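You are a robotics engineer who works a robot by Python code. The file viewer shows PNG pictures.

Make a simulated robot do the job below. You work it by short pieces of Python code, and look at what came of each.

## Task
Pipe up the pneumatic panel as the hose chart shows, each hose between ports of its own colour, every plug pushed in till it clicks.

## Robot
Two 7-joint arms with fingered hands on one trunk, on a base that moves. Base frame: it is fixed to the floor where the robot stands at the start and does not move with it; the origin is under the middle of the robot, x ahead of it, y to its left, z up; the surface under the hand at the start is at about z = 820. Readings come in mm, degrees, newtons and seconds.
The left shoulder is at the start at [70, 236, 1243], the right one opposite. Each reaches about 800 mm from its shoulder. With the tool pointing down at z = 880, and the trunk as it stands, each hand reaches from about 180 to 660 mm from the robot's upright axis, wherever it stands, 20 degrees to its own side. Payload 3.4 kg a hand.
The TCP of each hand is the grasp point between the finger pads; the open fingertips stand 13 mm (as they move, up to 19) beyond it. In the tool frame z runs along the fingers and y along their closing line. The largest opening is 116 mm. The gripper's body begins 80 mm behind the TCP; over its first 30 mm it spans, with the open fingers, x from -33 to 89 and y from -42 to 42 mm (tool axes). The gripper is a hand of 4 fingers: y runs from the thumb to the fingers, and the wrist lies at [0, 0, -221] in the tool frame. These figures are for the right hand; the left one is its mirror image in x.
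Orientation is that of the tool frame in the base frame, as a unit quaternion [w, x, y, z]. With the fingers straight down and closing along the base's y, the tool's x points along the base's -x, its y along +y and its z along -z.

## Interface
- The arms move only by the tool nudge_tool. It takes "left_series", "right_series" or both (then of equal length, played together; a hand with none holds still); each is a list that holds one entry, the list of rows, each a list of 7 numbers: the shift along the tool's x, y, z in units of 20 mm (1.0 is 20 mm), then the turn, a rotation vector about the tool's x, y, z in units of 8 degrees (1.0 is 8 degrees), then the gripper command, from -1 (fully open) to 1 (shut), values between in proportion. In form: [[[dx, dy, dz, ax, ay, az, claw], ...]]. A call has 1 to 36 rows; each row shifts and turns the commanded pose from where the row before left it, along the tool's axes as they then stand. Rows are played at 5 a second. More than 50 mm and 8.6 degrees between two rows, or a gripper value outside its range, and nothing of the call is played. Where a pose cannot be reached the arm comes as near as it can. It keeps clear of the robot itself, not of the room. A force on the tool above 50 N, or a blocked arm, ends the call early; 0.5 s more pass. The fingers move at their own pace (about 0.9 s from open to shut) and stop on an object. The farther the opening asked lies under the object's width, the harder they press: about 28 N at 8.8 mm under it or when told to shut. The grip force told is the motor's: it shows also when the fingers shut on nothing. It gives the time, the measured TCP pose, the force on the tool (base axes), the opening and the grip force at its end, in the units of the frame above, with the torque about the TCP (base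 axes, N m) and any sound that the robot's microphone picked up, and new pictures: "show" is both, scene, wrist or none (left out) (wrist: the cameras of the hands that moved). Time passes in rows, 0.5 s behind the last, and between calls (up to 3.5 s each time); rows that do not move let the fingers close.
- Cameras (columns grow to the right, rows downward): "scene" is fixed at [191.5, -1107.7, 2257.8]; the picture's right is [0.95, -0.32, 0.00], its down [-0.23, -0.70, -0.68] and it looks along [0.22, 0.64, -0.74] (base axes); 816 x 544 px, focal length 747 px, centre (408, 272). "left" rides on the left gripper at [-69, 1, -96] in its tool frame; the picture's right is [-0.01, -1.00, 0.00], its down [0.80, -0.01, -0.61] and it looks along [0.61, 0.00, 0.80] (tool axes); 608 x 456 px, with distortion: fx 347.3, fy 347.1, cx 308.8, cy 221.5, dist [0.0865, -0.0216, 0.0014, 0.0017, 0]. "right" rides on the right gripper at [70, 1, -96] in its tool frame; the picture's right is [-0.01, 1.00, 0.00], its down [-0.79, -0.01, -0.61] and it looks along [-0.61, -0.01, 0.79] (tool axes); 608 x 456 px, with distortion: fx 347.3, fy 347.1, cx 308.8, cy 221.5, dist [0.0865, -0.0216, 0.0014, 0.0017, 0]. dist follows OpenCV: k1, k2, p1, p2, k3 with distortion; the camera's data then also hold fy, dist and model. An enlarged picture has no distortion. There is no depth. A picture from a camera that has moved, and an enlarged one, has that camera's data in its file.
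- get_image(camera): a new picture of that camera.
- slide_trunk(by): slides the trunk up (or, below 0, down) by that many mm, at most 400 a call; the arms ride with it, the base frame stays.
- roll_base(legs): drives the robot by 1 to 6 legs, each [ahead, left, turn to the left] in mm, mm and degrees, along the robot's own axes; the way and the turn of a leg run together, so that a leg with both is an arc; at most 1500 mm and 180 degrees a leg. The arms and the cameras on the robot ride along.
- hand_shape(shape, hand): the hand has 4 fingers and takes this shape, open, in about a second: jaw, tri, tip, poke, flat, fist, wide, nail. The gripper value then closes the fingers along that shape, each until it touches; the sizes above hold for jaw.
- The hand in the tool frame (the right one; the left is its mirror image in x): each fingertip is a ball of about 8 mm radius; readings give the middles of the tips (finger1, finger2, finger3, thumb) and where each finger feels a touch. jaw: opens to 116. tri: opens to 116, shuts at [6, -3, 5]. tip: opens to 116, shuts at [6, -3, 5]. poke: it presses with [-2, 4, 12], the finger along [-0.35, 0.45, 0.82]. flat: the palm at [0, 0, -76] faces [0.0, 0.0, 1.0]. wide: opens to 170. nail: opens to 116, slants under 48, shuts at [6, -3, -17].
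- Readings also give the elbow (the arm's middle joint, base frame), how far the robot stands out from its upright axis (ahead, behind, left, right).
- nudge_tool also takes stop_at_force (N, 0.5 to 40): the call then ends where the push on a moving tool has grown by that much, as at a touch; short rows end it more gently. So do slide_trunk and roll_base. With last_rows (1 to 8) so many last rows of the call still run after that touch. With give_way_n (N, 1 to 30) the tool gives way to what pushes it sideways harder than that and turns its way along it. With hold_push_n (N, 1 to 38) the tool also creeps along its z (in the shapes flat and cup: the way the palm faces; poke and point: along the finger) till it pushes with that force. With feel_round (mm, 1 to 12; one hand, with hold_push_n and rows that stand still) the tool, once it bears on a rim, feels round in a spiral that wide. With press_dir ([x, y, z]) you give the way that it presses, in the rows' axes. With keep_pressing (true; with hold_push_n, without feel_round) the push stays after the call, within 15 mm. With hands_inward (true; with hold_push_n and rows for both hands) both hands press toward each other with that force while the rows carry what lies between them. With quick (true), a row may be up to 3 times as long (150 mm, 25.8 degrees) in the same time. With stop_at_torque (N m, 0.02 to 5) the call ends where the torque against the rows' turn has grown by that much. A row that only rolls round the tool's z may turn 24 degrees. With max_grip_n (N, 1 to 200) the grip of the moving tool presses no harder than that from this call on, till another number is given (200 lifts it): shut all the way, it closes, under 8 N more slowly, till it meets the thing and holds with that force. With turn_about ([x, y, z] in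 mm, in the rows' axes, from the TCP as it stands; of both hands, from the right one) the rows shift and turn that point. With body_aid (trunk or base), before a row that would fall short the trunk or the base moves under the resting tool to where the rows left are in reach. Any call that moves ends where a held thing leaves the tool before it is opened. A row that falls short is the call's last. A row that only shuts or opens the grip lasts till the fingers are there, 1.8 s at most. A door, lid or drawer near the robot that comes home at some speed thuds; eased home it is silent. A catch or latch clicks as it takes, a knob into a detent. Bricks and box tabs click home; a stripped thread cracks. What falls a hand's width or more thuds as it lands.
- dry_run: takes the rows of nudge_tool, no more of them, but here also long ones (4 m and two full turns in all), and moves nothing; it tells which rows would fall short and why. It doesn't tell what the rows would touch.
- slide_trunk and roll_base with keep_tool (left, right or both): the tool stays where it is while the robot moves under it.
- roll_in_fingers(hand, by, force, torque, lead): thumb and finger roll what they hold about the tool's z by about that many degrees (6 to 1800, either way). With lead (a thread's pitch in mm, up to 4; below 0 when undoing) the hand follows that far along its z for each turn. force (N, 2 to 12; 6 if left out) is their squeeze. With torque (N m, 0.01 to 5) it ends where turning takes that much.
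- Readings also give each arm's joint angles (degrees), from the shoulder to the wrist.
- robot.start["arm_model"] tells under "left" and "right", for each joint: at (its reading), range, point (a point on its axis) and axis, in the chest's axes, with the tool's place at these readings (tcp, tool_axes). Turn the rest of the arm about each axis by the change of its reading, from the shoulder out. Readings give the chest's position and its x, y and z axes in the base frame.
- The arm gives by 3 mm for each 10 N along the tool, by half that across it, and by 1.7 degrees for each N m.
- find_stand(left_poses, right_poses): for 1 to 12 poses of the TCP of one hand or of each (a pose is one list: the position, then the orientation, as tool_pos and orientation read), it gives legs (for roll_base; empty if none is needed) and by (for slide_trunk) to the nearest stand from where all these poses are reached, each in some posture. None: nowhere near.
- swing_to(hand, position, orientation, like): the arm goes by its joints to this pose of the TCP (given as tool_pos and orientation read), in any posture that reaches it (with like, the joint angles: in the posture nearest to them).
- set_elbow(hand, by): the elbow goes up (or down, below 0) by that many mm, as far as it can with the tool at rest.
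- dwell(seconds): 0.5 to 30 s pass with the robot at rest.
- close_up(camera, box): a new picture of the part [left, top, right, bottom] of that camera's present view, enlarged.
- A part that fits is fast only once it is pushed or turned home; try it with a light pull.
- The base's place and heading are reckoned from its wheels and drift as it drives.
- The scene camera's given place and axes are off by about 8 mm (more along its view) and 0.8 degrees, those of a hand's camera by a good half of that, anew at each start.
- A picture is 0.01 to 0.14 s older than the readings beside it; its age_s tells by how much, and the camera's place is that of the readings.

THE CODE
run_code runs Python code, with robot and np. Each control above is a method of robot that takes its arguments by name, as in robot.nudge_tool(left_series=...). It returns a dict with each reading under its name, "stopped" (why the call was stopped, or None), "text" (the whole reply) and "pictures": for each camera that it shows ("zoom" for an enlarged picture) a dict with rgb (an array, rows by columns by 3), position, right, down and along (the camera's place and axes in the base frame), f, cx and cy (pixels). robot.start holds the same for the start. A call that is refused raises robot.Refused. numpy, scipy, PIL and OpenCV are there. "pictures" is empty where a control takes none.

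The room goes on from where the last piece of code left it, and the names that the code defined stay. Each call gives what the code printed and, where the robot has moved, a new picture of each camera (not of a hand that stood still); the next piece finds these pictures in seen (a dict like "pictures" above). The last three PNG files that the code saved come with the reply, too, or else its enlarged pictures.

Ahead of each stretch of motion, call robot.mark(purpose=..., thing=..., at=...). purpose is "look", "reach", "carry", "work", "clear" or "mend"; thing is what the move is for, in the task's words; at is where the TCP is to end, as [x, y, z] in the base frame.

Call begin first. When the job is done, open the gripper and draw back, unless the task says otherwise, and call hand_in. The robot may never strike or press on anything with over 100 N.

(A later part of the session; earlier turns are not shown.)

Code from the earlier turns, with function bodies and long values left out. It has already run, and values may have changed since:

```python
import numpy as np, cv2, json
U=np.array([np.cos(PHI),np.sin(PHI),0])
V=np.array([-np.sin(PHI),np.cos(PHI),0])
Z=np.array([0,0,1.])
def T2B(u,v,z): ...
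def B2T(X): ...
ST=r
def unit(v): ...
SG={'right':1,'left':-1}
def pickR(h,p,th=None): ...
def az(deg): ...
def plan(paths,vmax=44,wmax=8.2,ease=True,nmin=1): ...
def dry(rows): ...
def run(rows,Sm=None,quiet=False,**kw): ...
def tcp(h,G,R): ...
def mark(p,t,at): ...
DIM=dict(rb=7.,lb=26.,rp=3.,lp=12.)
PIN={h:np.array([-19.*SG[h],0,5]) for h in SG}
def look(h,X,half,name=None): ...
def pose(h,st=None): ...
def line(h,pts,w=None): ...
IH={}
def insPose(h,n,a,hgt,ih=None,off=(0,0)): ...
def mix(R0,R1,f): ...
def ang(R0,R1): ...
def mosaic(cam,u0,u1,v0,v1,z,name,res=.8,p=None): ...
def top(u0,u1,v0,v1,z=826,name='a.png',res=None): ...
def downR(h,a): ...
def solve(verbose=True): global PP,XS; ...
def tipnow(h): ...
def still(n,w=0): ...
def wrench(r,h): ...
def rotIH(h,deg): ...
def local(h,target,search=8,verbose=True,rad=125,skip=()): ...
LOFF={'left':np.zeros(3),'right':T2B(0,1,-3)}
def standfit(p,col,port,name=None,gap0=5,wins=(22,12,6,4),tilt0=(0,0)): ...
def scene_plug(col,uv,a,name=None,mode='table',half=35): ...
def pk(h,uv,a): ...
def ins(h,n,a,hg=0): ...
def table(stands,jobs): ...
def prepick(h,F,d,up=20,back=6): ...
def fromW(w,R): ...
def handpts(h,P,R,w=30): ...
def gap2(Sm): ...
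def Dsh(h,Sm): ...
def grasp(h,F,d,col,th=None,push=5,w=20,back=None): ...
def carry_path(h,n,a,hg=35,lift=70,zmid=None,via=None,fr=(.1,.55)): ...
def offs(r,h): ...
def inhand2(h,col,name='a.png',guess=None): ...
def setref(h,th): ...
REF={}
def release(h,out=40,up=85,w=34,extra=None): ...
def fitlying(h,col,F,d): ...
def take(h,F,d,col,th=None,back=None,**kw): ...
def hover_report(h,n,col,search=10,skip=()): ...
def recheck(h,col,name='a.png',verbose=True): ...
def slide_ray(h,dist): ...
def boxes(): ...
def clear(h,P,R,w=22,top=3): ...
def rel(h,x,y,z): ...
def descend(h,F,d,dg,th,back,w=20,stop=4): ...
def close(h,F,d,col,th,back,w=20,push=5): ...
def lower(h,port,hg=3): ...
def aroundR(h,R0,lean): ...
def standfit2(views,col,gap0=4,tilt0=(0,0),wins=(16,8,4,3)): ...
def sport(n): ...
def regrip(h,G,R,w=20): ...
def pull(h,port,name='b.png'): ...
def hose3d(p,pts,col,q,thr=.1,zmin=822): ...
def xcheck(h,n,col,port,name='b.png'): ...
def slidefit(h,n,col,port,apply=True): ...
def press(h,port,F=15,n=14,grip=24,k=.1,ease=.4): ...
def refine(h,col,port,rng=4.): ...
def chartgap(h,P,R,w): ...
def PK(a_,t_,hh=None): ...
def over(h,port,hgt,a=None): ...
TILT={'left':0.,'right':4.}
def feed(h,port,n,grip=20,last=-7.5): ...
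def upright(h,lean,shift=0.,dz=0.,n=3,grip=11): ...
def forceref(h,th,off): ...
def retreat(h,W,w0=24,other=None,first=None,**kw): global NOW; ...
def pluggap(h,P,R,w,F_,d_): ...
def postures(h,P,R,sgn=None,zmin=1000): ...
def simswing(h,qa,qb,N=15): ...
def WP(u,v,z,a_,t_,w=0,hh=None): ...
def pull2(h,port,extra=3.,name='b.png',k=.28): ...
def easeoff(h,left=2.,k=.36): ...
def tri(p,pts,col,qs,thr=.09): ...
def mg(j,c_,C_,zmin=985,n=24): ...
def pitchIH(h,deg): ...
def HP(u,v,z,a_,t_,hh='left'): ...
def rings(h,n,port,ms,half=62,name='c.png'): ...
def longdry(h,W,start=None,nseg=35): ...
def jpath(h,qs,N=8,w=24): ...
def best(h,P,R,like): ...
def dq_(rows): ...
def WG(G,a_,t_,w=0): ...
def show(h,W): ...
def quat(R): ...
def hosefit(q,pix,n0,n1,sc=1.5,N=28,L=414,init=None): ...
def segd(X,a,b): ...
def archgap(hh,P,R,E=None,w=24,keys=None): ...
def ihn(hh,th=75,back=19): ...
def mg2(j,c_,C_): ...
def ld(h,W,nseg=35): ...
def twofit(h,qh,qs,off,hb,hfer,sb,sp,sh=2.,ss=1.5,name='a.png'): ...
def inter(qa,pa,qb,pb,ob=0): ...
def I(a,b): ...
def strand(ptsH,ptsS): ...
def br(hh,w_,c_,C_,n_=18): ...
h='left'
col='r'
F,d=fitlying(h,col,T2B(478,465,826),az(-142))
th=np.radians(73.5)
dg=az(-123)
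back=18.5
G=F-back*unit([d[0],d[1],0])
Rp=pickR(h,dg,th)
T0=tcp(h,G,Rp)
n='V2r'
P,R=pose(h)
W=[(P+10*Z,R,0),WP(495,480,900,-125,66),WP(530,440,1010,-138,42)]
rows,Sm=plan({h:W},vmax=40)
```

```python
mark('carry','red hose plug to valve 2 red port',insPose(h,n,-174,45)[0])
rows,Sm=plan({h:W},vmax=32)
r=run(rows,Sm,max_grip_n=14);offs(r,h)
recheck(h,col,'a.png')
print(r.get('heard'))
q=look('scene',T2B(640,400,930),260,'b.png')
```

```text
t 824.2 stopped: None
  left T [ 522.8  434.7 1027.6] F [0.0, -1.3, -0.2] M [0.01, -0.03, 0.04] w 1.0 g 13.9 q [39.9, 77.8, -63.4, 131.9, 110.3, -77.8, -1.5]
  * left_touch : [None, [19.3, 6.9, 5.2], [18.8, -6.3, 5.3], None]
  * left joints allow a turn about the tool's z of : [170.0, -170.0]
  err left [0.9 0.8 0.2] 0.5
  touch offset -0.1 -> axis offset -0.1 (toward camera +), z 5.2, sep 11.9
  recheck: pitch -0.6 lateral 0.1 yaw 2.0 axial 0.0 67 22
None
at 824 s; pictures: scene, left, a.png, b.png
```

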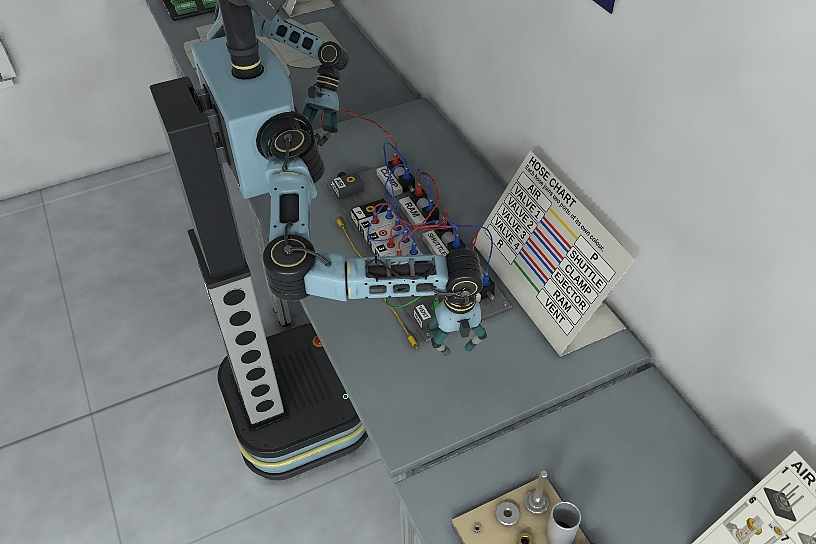

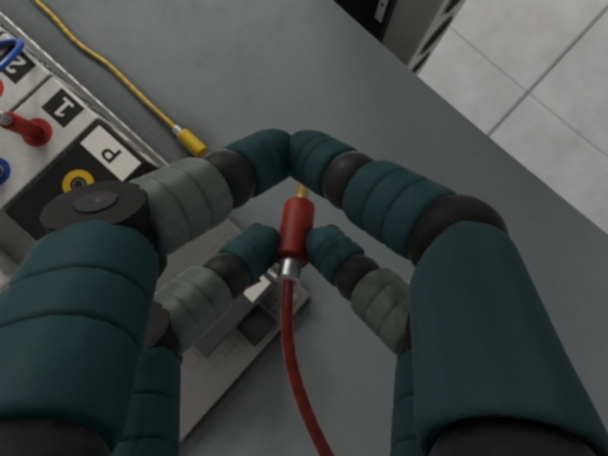

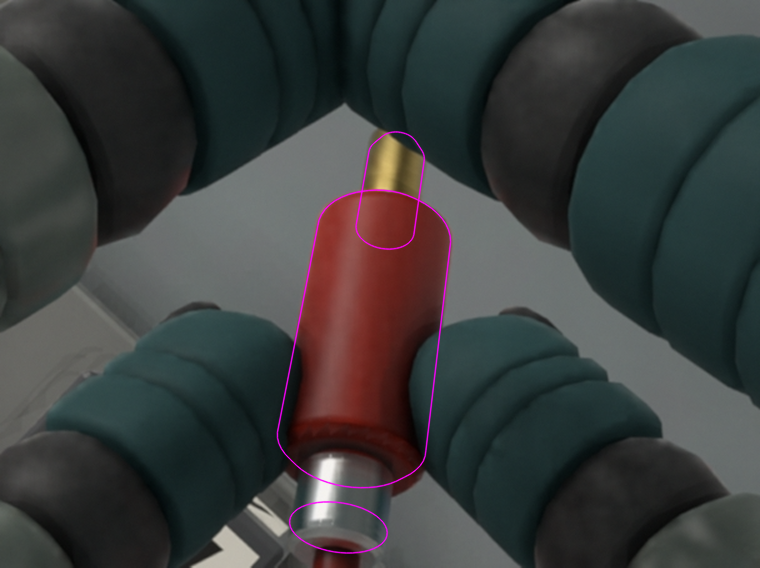

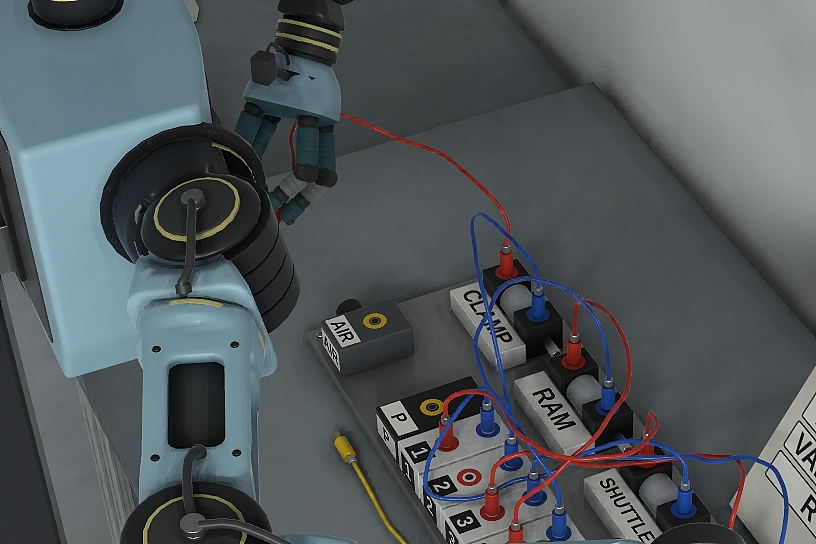

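```python
LOFF[h]=-1.5*U-3.5*V-2*Z;TILT[h]=0
Pi,Ri=insPose(h,n,-174,42);Pi=Pi+LOFF[h]
W=[WP(555,330,1010,-156,16),WP(580,225,990,-170,-6),(Pi+18*Z,Ri,0),(Pi,Ri,0)]
rows,Sm=plan({h:W},vmax=32);ok=dry(rows)
print([clear(h,p_,r_,10,1)[0][:2] for p_,r_ in zip(Sm[h][0],Sm[h][1])])
NOW={k:pose(k) for k in SG};print(gap2(Sm))
print(B2T(Pi+Ri@PIN[h]),np.degrees(np.arccos(-Ri[2,2])))
```

```text
11 rows; every row is in reach
[(135, 'AIR'), (136, 'AIR'), (136, 'AIR'), (137, 'AIR'), (134, 'plugV1r'), (113, 'plugV1r'), (96, 'plugV1r'), (84, 'plugV1r'), (74, 'plugV1r'), (63, 'plugV1r'), (49, 'plugV3r'), (39, 'plugV3r')]
[665, 647, 615, 583, 552, 521, 489, 452, 422, 404, 403, 403]
[597.1 178.9 942.2] 14.748781703439619
at 824 s; pictures: scene
```

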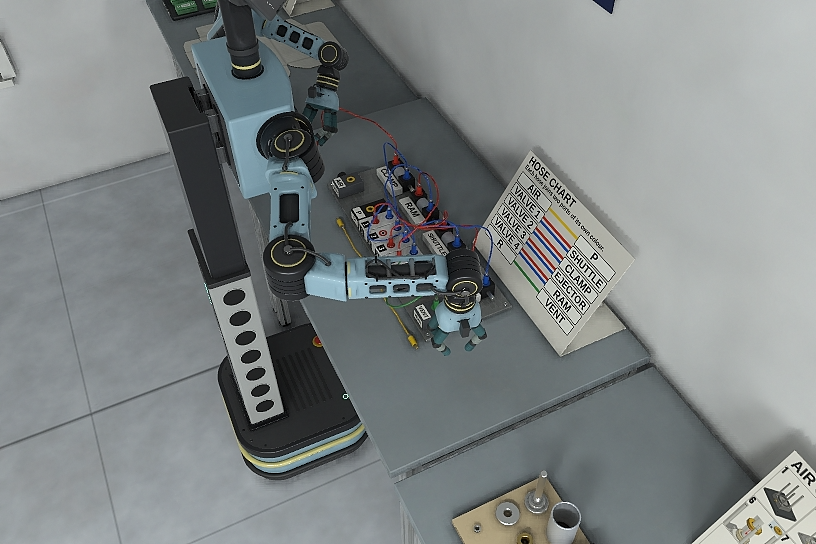

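```python
W=[WP(555,330,1012,-156,16),WP(582,218,1000,-171,-8),(Pi+22*Z,Ri,0),(Pi,Ri,0)]
rows,Sm=plan({h:W},vmax=32)
if dry(rows):
    r=run(rows,Sm,max_grip_n=14);offs(r,h);print(r.get('heard'))
    recheck(h,col,'a.png')
    port=local(h,n,search=8,skip=())
    if port is not None:print('  port - tip',B2T(port-tipnow(h)[0]),'dir',B2T(tipnow(h)[1])*100)
    q=look('scene',T2B(640,260,930),200,'b.png')
```

```text
12 rows; every row is in reach
t 827.3 stopped: None
  left T [578.4 177.9 942.9] F [0.7, -0.2, 0.7] M [0.02, -0.01, -0.02] w 1.0 g 14.1 q [61.4, 4.4, -100.4, 110.9, 44.4, -90.1, 26.4]
  * left_touch : [None, [19.0, 6.9, 5.2], [20.0, -5.9, 4.2], None]
  * left joints allow a turn about the tool's z of : [220.0, -190.0]
  err left [ 1.4 -1.3 -1.7] 0.2
  touch offset -0.5 -> axis offset -1.1 (toward camera +), z 4.7, sep 11.7
None
  recheck: pitch -0.4 lateral 0.1 yaw 4.0 axial -0.4 65 27
  local shift [-1.2 -2.9 -3.7] rot [0.2 0.  0.1] [('P', 72, 0.0, 11.55), ('V1r', 52, 0.2, 11.42), ('V2r', 47, 0.1, 11.37), ('V3r', 42, 0.4, 11.37), ('V4r', 41, 0.5, 11.38), ('V4b', 45, 0.2, 11.3)]
  port - tip [ -1.3   2.9 -42.4] dir [   0.6   -3.  -100. ]
at 827 s; pictures: scene, left, a.png, b.png
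```

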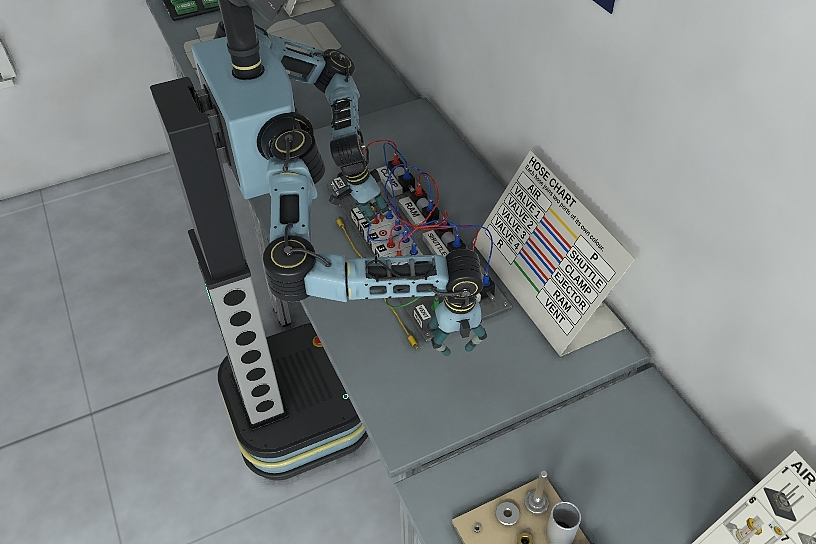

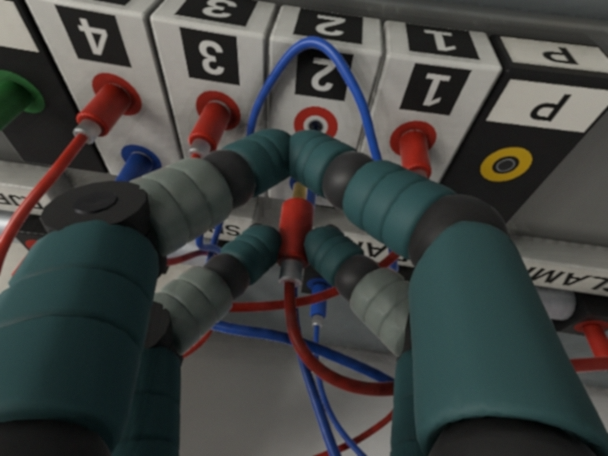

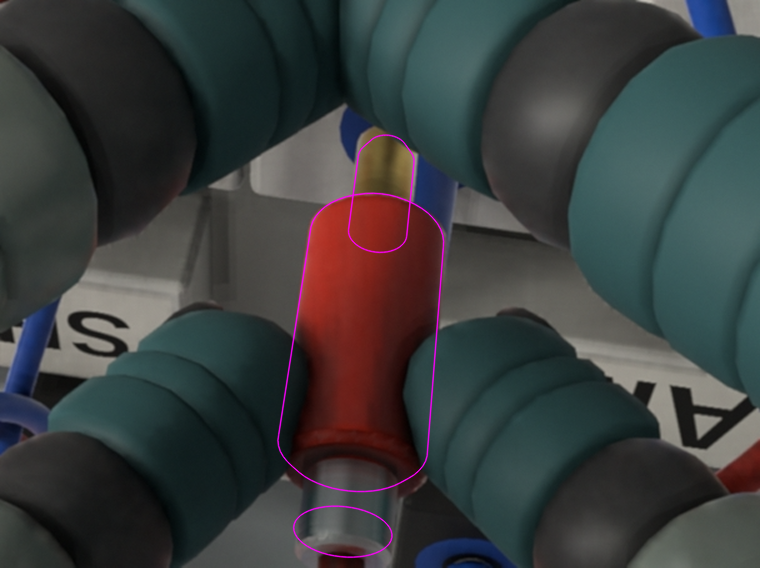

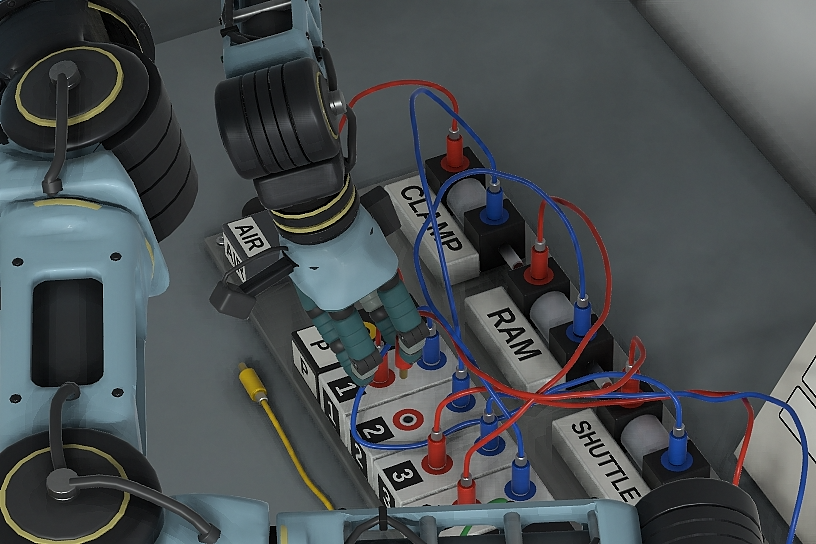

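```python
for i in range(2):
    REF[h]=IH[h];recheck(h,col,'c.png')
Ft,dt=IH[h];print(Ft,dt,'theta',np.degrees(np.arctan2(dt[2],dt[0]*SG[h])),'yaw',np.degrees(np.arcsin(dt[1])),'behind',(Ft-PIN[h])@dt)
xcheck(h,n,col,port)
```

```text
recheck: pitch -0.1 lateral -0.1 yaw 0.1 axial -0.1 65 26
  recheck: pitch -0.2 lateral -0.0 yaw 0.0 axial -0.0 65 26
[15.  -0.4 25.3] [-0.2 -0.1  1. ] theta 76.46463388028627 yaw -3.7173053833592937 behind 20.67332726452522
at 827 s; pictures: c.png, b.png, a.png
```

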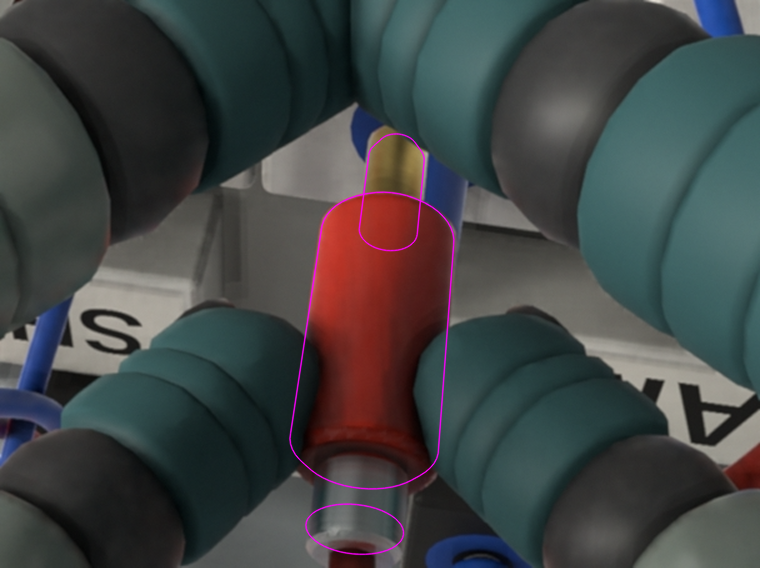

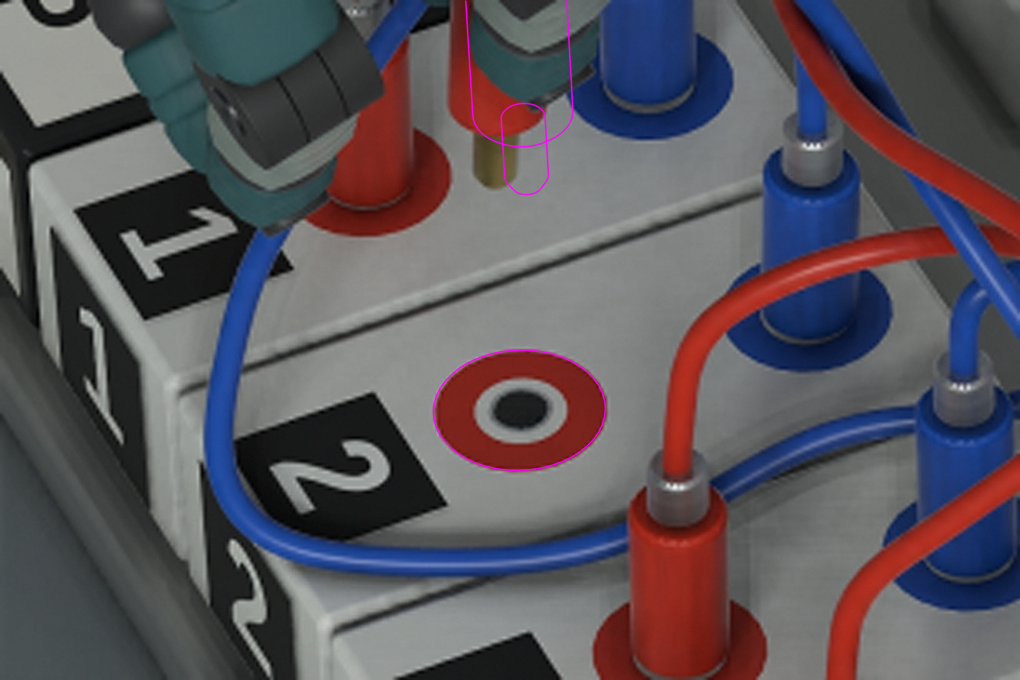

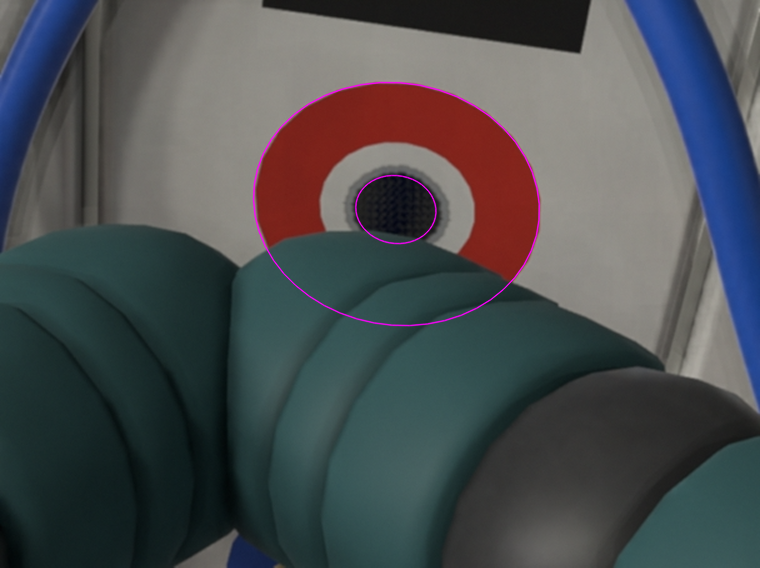

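```python
IH0=IH[h]
s_=slidefit(h,n,col,port)
Ft,dt=IH[h];print(Ft,dt,'behind',(Ft-PIN[h])@dt,'off',(Ft-PIN[h])-((Ft-PIN[h])@dt)*dt)
```

```text
slide -5.0 (range -5.5..-4.5)
  port - tip [  2.4   2.8 -46. ]
[12.4 -0.4 21. ] [-0.2 -0.1  1. ] behind 17.136758966743404 off [-2.6  0.7 -0.6]
at 827 s; pictures: b.png, a.png
```

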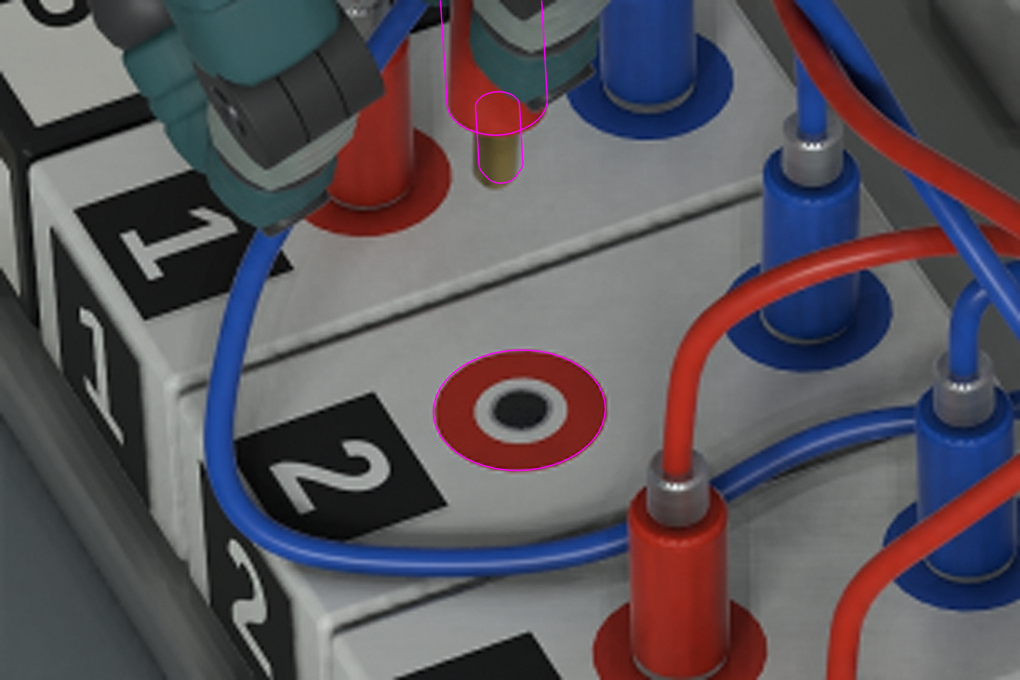

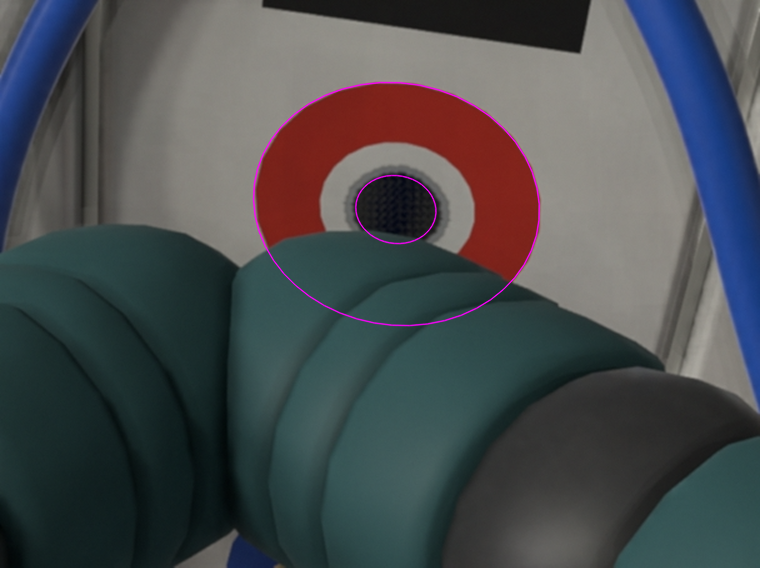

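```python
TILT[h]=4
P,R=over(h,port,8);print(clear(h,P,R,10))
r=lower(h,port,8);print(r.get('heard'),r.get(h+'_touch'))
p2=local(h,n,search=6,skip=())
if p2 is not None: print('  port - tip',B2T(p2-tipnow(h)[0]),'moved',B2T(p2-port));port=p2
xcheck(h,n,col,port)
```

```text
[(11, 'plugV1r', 13), (13, 'plugV3r', 4), (19, 'valves', 27)]
  err left [-1.9 -1.1 -1.6] 0.4
  port - tip [ 1.8  1.  -6.5] [-0.3, -0.3, 0.6]
None [None, [18.3, 6.7, 4.7], [19.5, -6.1, 4.8], None]
  local shift [-2.3 -3.7 -3.6] rot [0.2 0.  0.1] [('P', 52, 0.1, 11.58), ('V4r', 42, 0.9, 11.35)]
  port - tip [ 0.7  0.2 -6.3] moved [-1.1 -0.8  0.2]
at 828 s; pictures: scene, left, b.png, a.png
```

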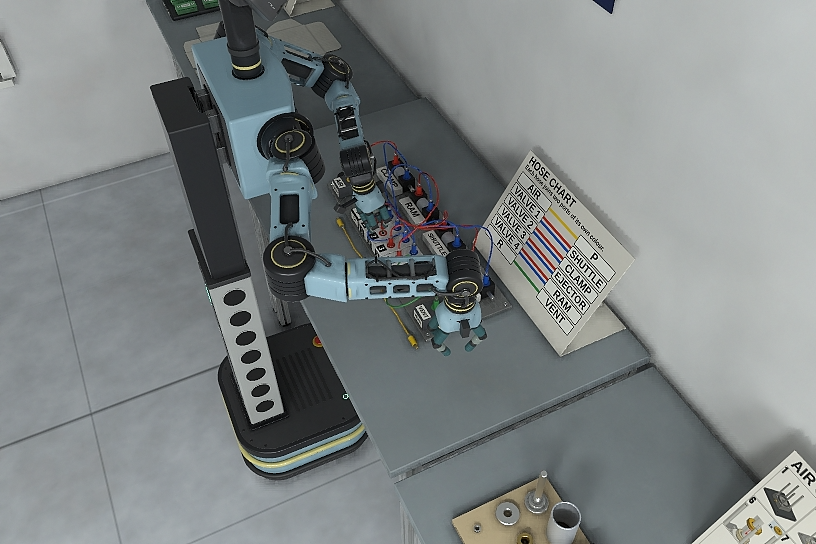

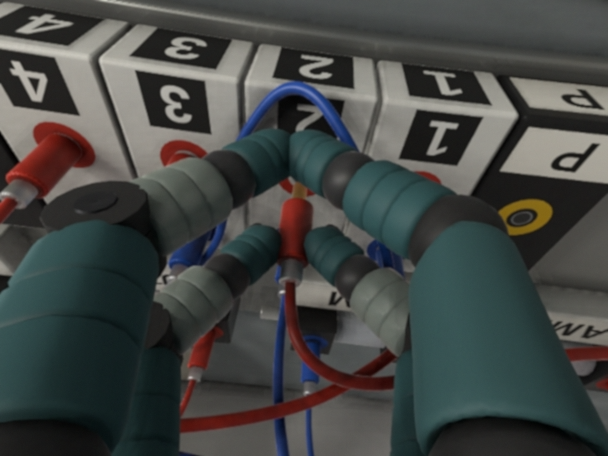

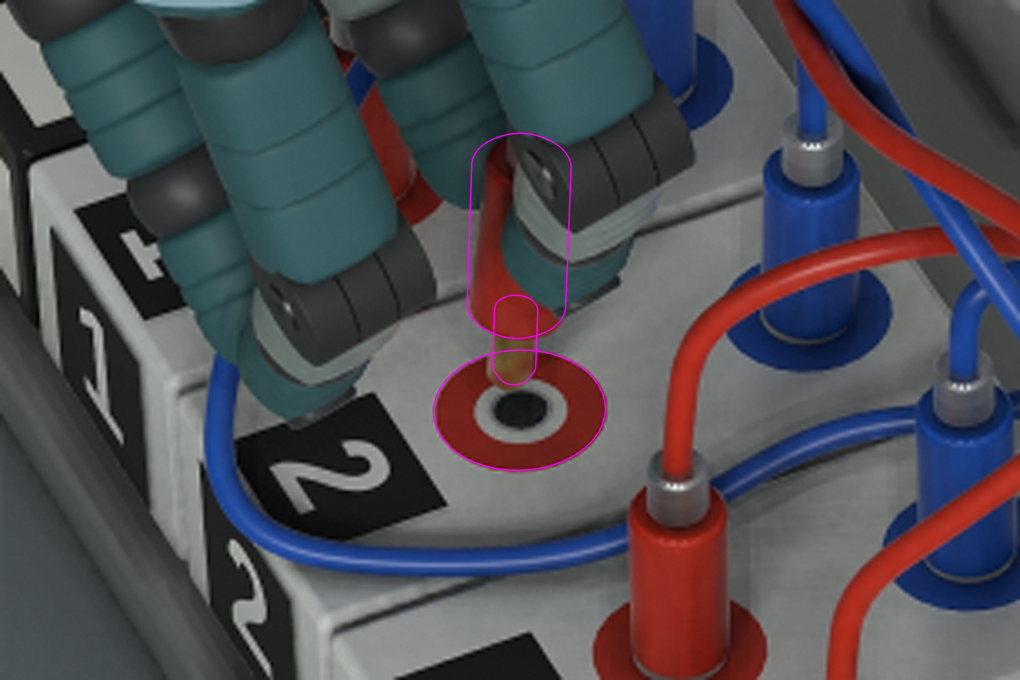

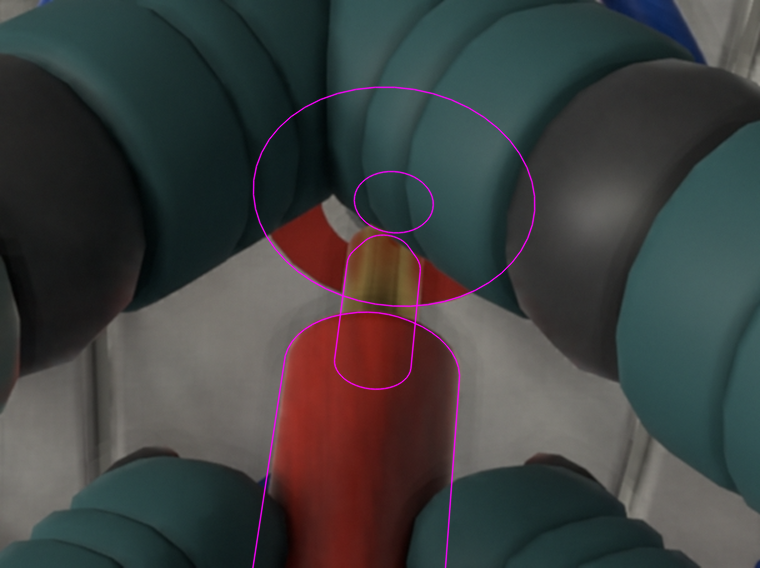

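```python
port=port+.6*U
r,e=feed(h,port,n,grip=13,last=-6.5);print(r.get('heard'))
q=look('scene',PP[n]+12*Z,30,'b.png')
```

```text
t 830.5 stopped: stopped in row 6 (left hand): the force on the tool changed by as much as was asked; the commanded pose now lies on the row's line, as far along as the tool got
  left T [584.1 180.  896.2] F [-0.7, -1.0, 1.2] M [-0.03, -0.06, -0.03] w 1.0 g 13.5 q [57.7, 4.7, -102.2, 102.8, 44.7, -83.7, 21.6]
  * left_touch : [None, [19.2, 8.0, 5.4], [19.7, -6.1, 5.6], None]
  * left joints allow a turn about the tool's z of : [210.0, -200.0]
  * stopped in row 6 (left hand) : the force on the tool changed by as much as was asked; the commanded pose now lies on the row's line, as far along as the tool got
  touch offset -0.4 -> axis offset -1.1 (toward camera +), z 5.5, sep 11.7
  tip - port [ 0.   1.4 -1.1]
None
at 831 s; pictures: scene, left, a.png, b.png
```

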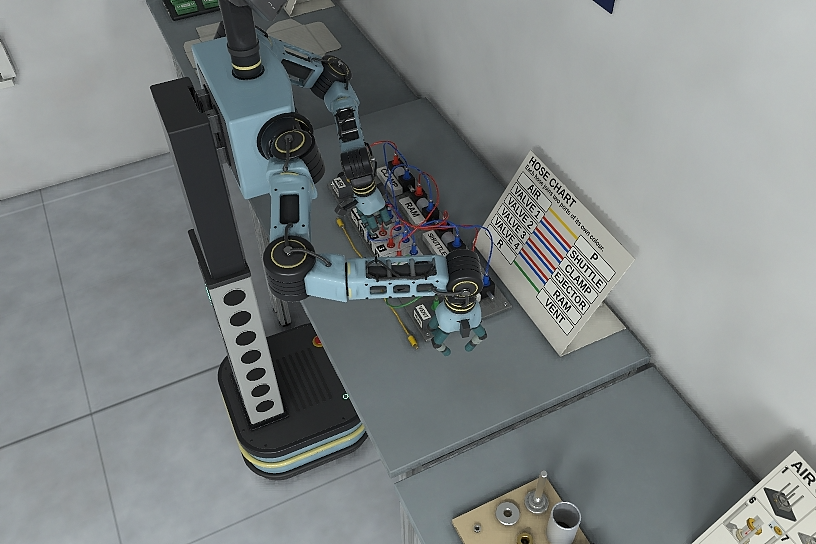

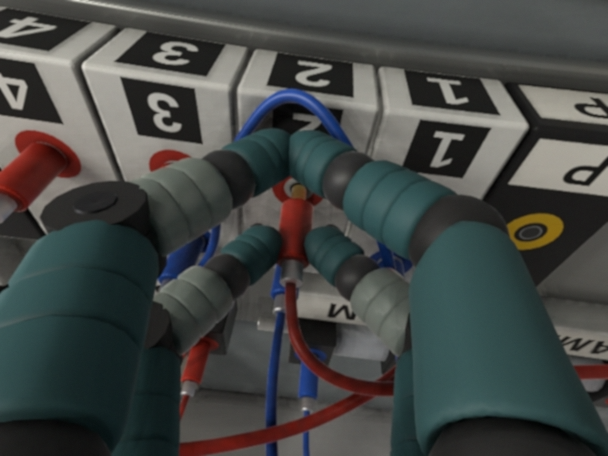

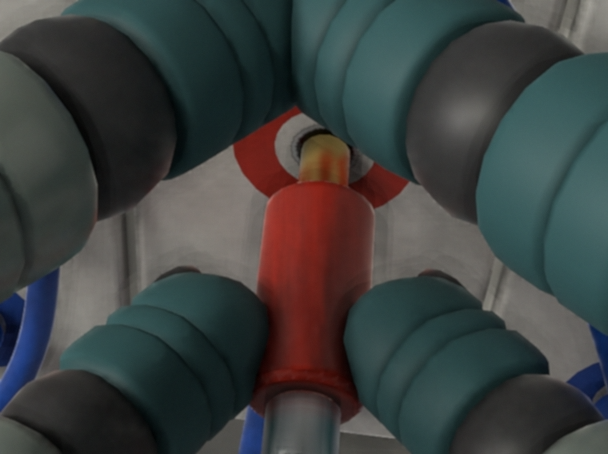

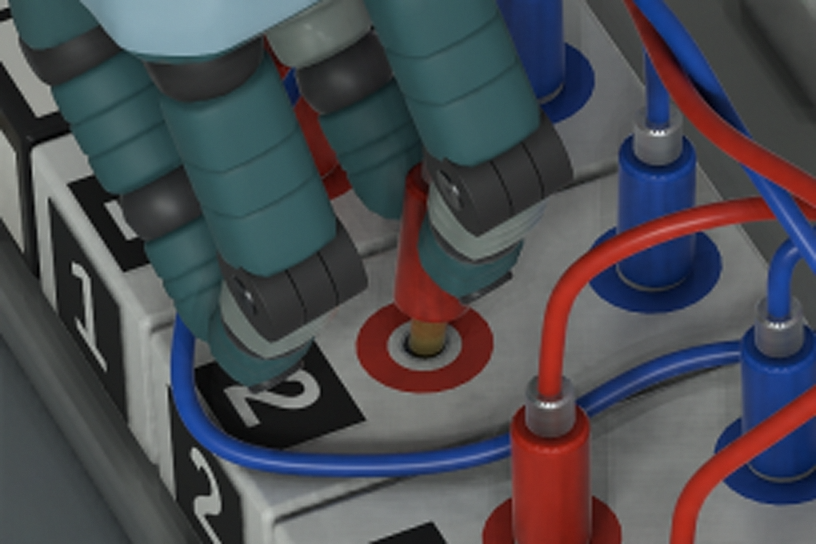

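```python
print(B2T(np.array(ST[h+'_ft_force'])))
P,R=pose(h);sh_=-.6*U-1.1*V
rows,Sm=line(h,[(P+sh_-.3*Z,R,0),(P+sh_-2*Z,R,0),(P+sh_-3.8*Z,R,0),(P+sh_-5.4*Z,R,0)])
r=run(rows,stop_at_force=5,max_grip_n=13);offs(r,h);print(B2T(tipnow(h)[0]-port),B2T(np.array(ST[h+'_ft_force'])))
q=look(h,port+15*Z,26,'a.png');q=look('scene',PP[n]+12*Z,30,'b.png')
```

```text
[-0.8 -0.9  1.2]
t 832.0 stopped: stopped in row 4 (left hand): the force on the tool changed by as much as was asked; the commanded pose now lies on the row's line, as far along as the tool got
  left T [583.  179.8 894.8] F [0.6, -0.2, 0.1] M [-0.03, 0.02, 0.0] w 1.0 g 13.1 q [57.6, 4.6, -102.0, 102.3, 45.2, -83.8, 21.2]
  * left_touch : [None, [19.0, 7.7, 4.6], [19.9, -5.4, 5.2], None]
  * left joints allow a turn about the tool's z of : [210.0, -200.0]
  * stopped in row 4 (left hand) : the force on the tool changed by as much as was asked; the commanded pose now lies on the row's line, as far along as the tool got
  touch offset -0.4 -> axis offset -1.0 (toward camera +), z 4.9, sep 11.7
[-0.3  0.7 -2.3] [ 0.6 -0.3  0.1]
at 832 s; pictures: scene, a.png, b.png
```

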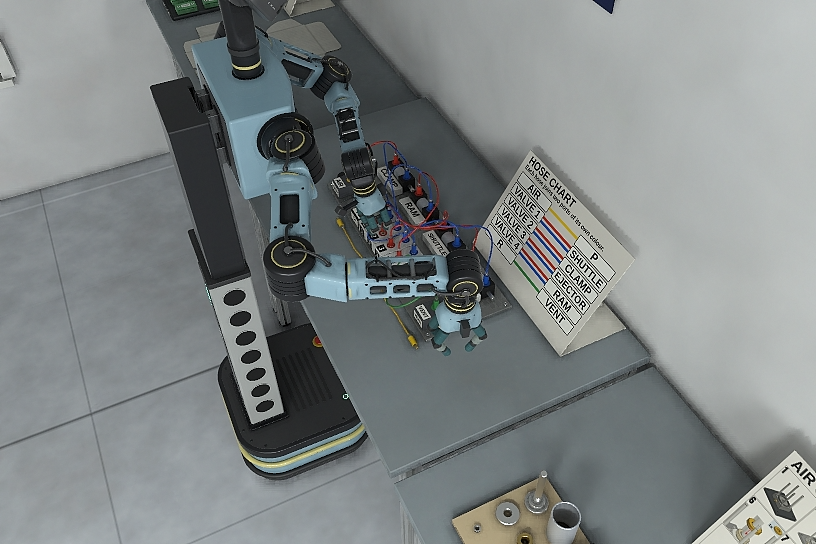

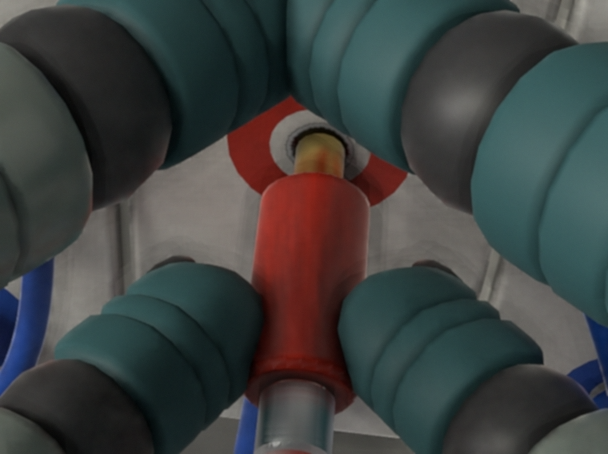

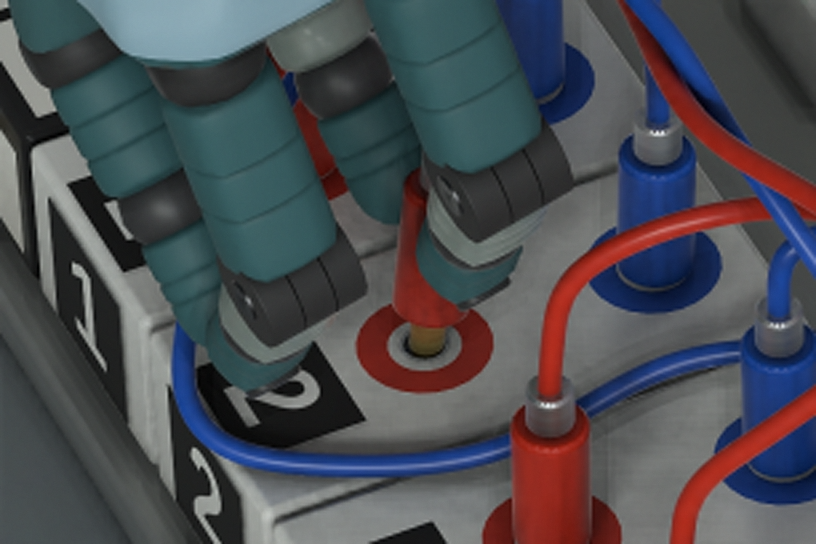

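```python
print(r['text'])
xcheck(h,n,col,port);print(DIM)
```

```text
t: 832.0
left_tool_pos: [555.4, 252.4, 894.8]
left_orientation: [0.025, 0.99, 0.111, 0.082]
left_ft_force: [0.6, -0.2, 0.1]
left_torque: [-0.03, 0.02, 0.0]
left_gripper_width: 1.0
left_finger_force: 13.1
left_shape: tip
left_fingertips: [[-18.7, 6.2, 4.1], [18.7, 11.8, 4.8], [18.9, -11.5, 4.7], [-19.2, -4.1, 2.9]]
left_touch: [-, [19.0, 7.7, 4.6], [19.9, -5.4, 5.2], -]
left_joint angles: [57.6, 4.6, -102.0, 102.3, 45.2, -83.8, 21.2]
left_elbow: [532.7, 562.6, 1157.3]
right_tool_pos: [563.3, -274.9, 1054.9]
right_orientation: [-0.03, 0.742, 0.669, 0.031]
right_ft_force: [0.1, 0.6, -0.2]
right_torque: [0.0, -0.02, 0.0]
right_gripper_width: 29.2
right_finger_force: 0.1
right_shape: tip
right_fingertips: [[19.2, 22.1, 3.9], [-19.0, 23.1, 5.2], [-19.3, -21.5, 5.1], [18.3, -22.8, 4.8]]
right_joint angles: [100.9, 118.1, -101.6, 97.2, 89.4, -89.5, -8.8]
right_elbow: [274.1, -187.0, 1285.7]
left joints allow a turn about the tool's z of: [210.0, -200.0]
trunk travel left (down, up): [-819.0, 121.0]
robot x, y, heading: [253.9, 304.9, 5.6]
stands out: [371.0, 263.0, 295.0, 674.0]
chest position: [259.2, 302.2, 1313.0]
chest axes: [[0.9952, 0.0976, -0.0013], [-0.0976, 0.9952, 0.0022], [0.0015, -0.0021, 1.0]]
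stopped in row 4 (left hand): the force on the tool changed by as much as was asked; the commanded pose now lies on the row's line, as far along as the tool got
{'rb': 6.5, 'lb': 26.0, 'rp': 2.85, 'lp': 12.2}
at 832 s; pictures: b.png, a.png
```

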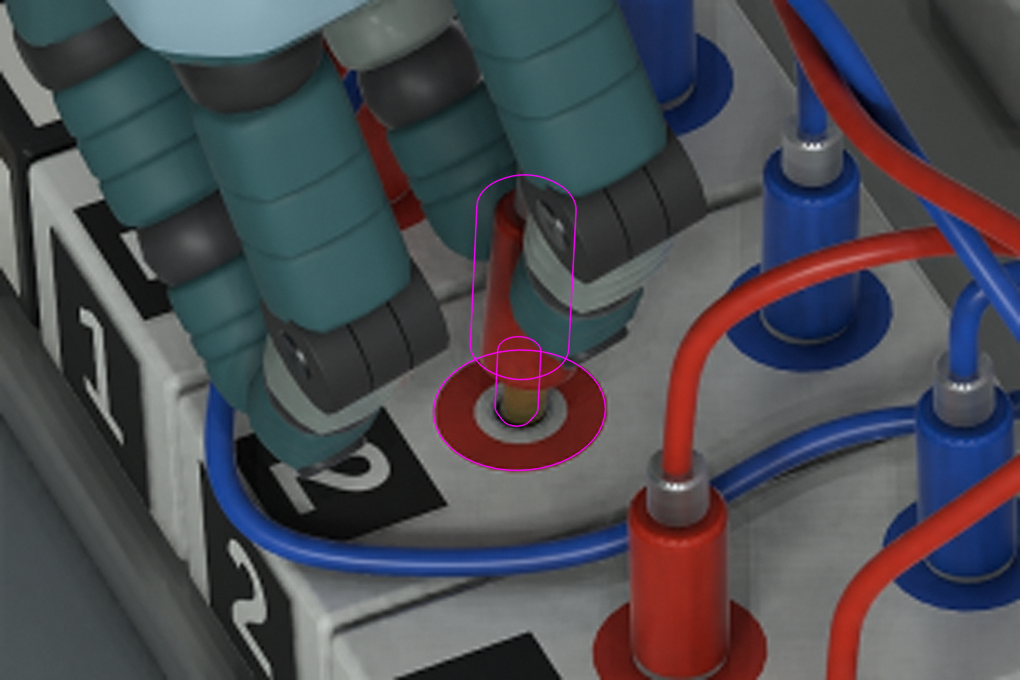

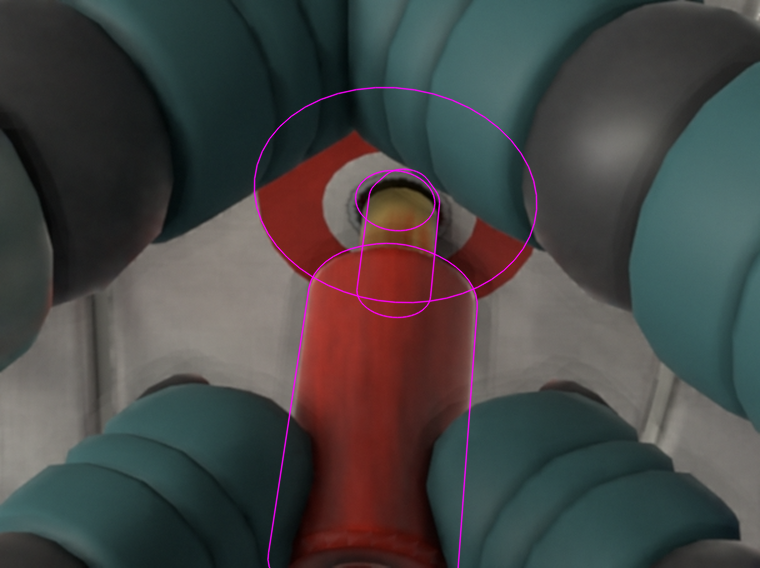

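```python
r=upright(h,7,shift=1.8,dz=-1.8)
port=port+.9*U
P,R=pose(h);d0=R.T@(-Z);IH[h]=(R.T@(port-5.6*Z-P)-DIM['lp']*d0,d0);TILT[h]=0
Ft,dt=IH[h];print('behind',(Ft-PIN[h])@dt,'off',(Ft-PIN[h])-((Ft-PIN[h])@dt)*dt,B2T(np.array(ST[h+'_ft_force'])))
xcheck(h,n,col,port)
```

```text
t 833.2 stopped: None
  left T [582.5 180.1 895.5] F [0.9, 1.0, 5.0] M [0.04, -0.11, 0.0] w 1.1 g 11.7 q [57.2, 5.0, -100.7, 101.5, 47.7, -83.2, 19.5]
  * left_touch : [None, [18.9, 6.3, 4.8], [20.2, -6.9, 4.5], None]
  * left joints allow a turn about the tool's z of : [210.0, -200.0]
  touch offset -0.5 -> axis offset -1.3 (toward camera +), z 4.7, sep 11.7
lean 7.573472938182844
behind 19.452172559529593 off [-1.6  2.5 -0. ] [1.  0.9 5. ]
at 833 s; pictures: scene, b.png, a.png
```

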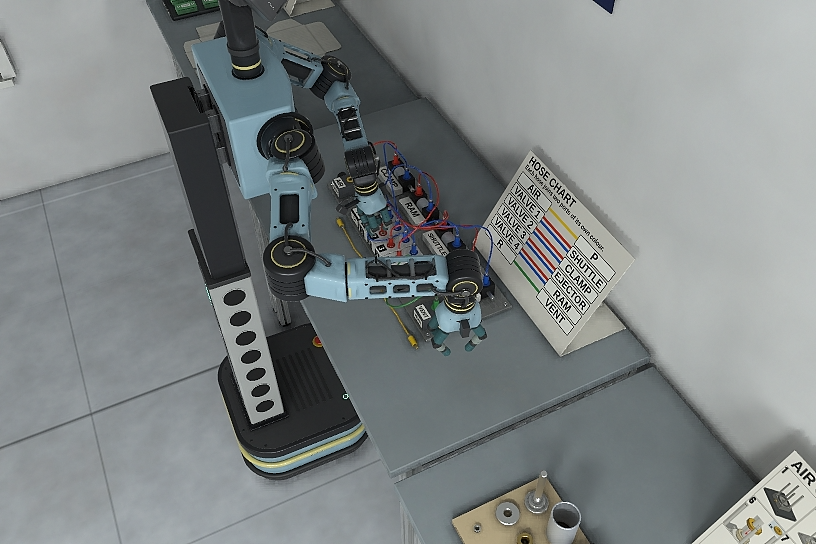

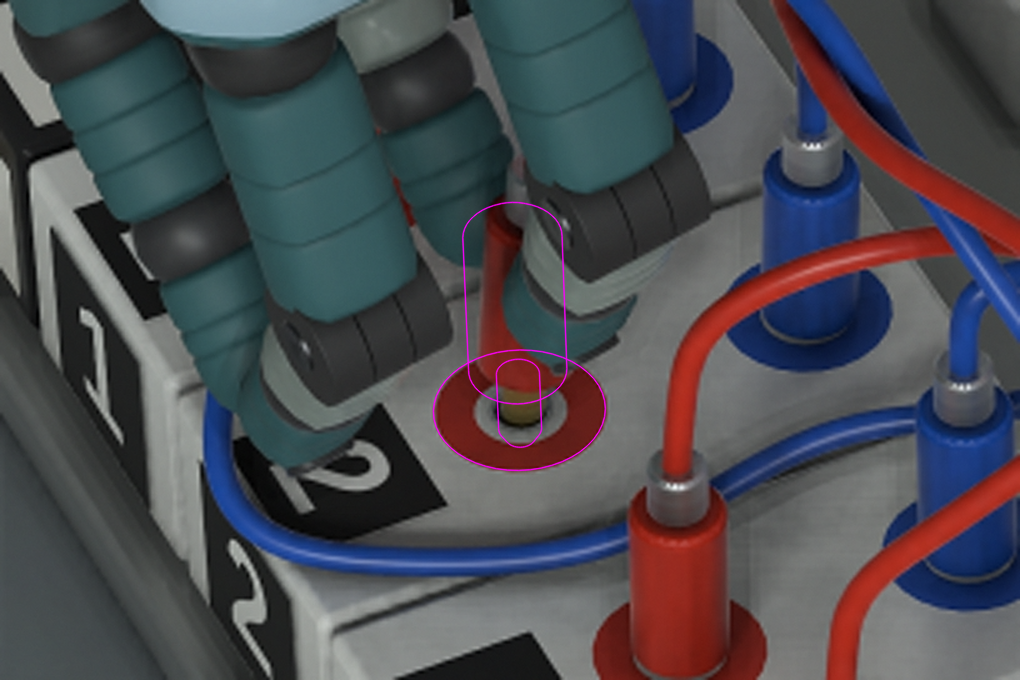

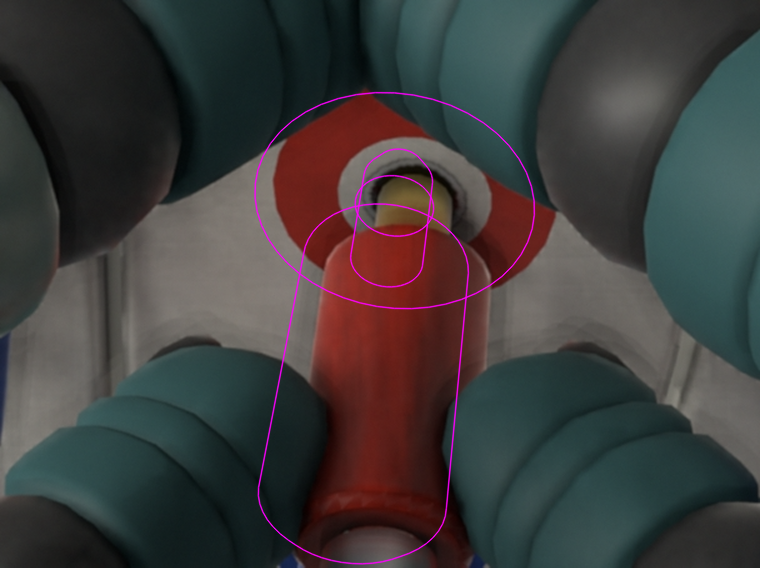

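```python
r=press(h,port,F=20,grip=28,k=0,n=12);print('heard',r.get('heard'))
q=look('scene',PP[n]+12*Z,30,'b.png')
```

```text
t 835.9 stopped: None
  left T [579.5 178.1 886.3] F [-2.1, 1.5, 16.1] M [0.09, -0.29, 0.0] w 2.4 g 27.5 q [56.4, 4.6, -101.6, 100.2, 46.5, -82.1, 19.4]
  * left_mean force : [-1.05, 1.13, 13.38]
  * left_touch : [None, [18.5, 7.2, 4.0], [19.8, -6.3, 4.3], None]
  * right_mean force : [-0.09, 0.1, -0.1]
  * left joints allow a turn about the tool's z of : [210.0, -200.0]
  * heard : snap
  touch offset -0.1 -> axis offset -0.4 (toward camera +), z 4.2, sep 10.4
  tip - port [ -0.7  -1.9 -14.4]
heard snap
at 836 s; pictures: scene, left, a.png, b.png
```

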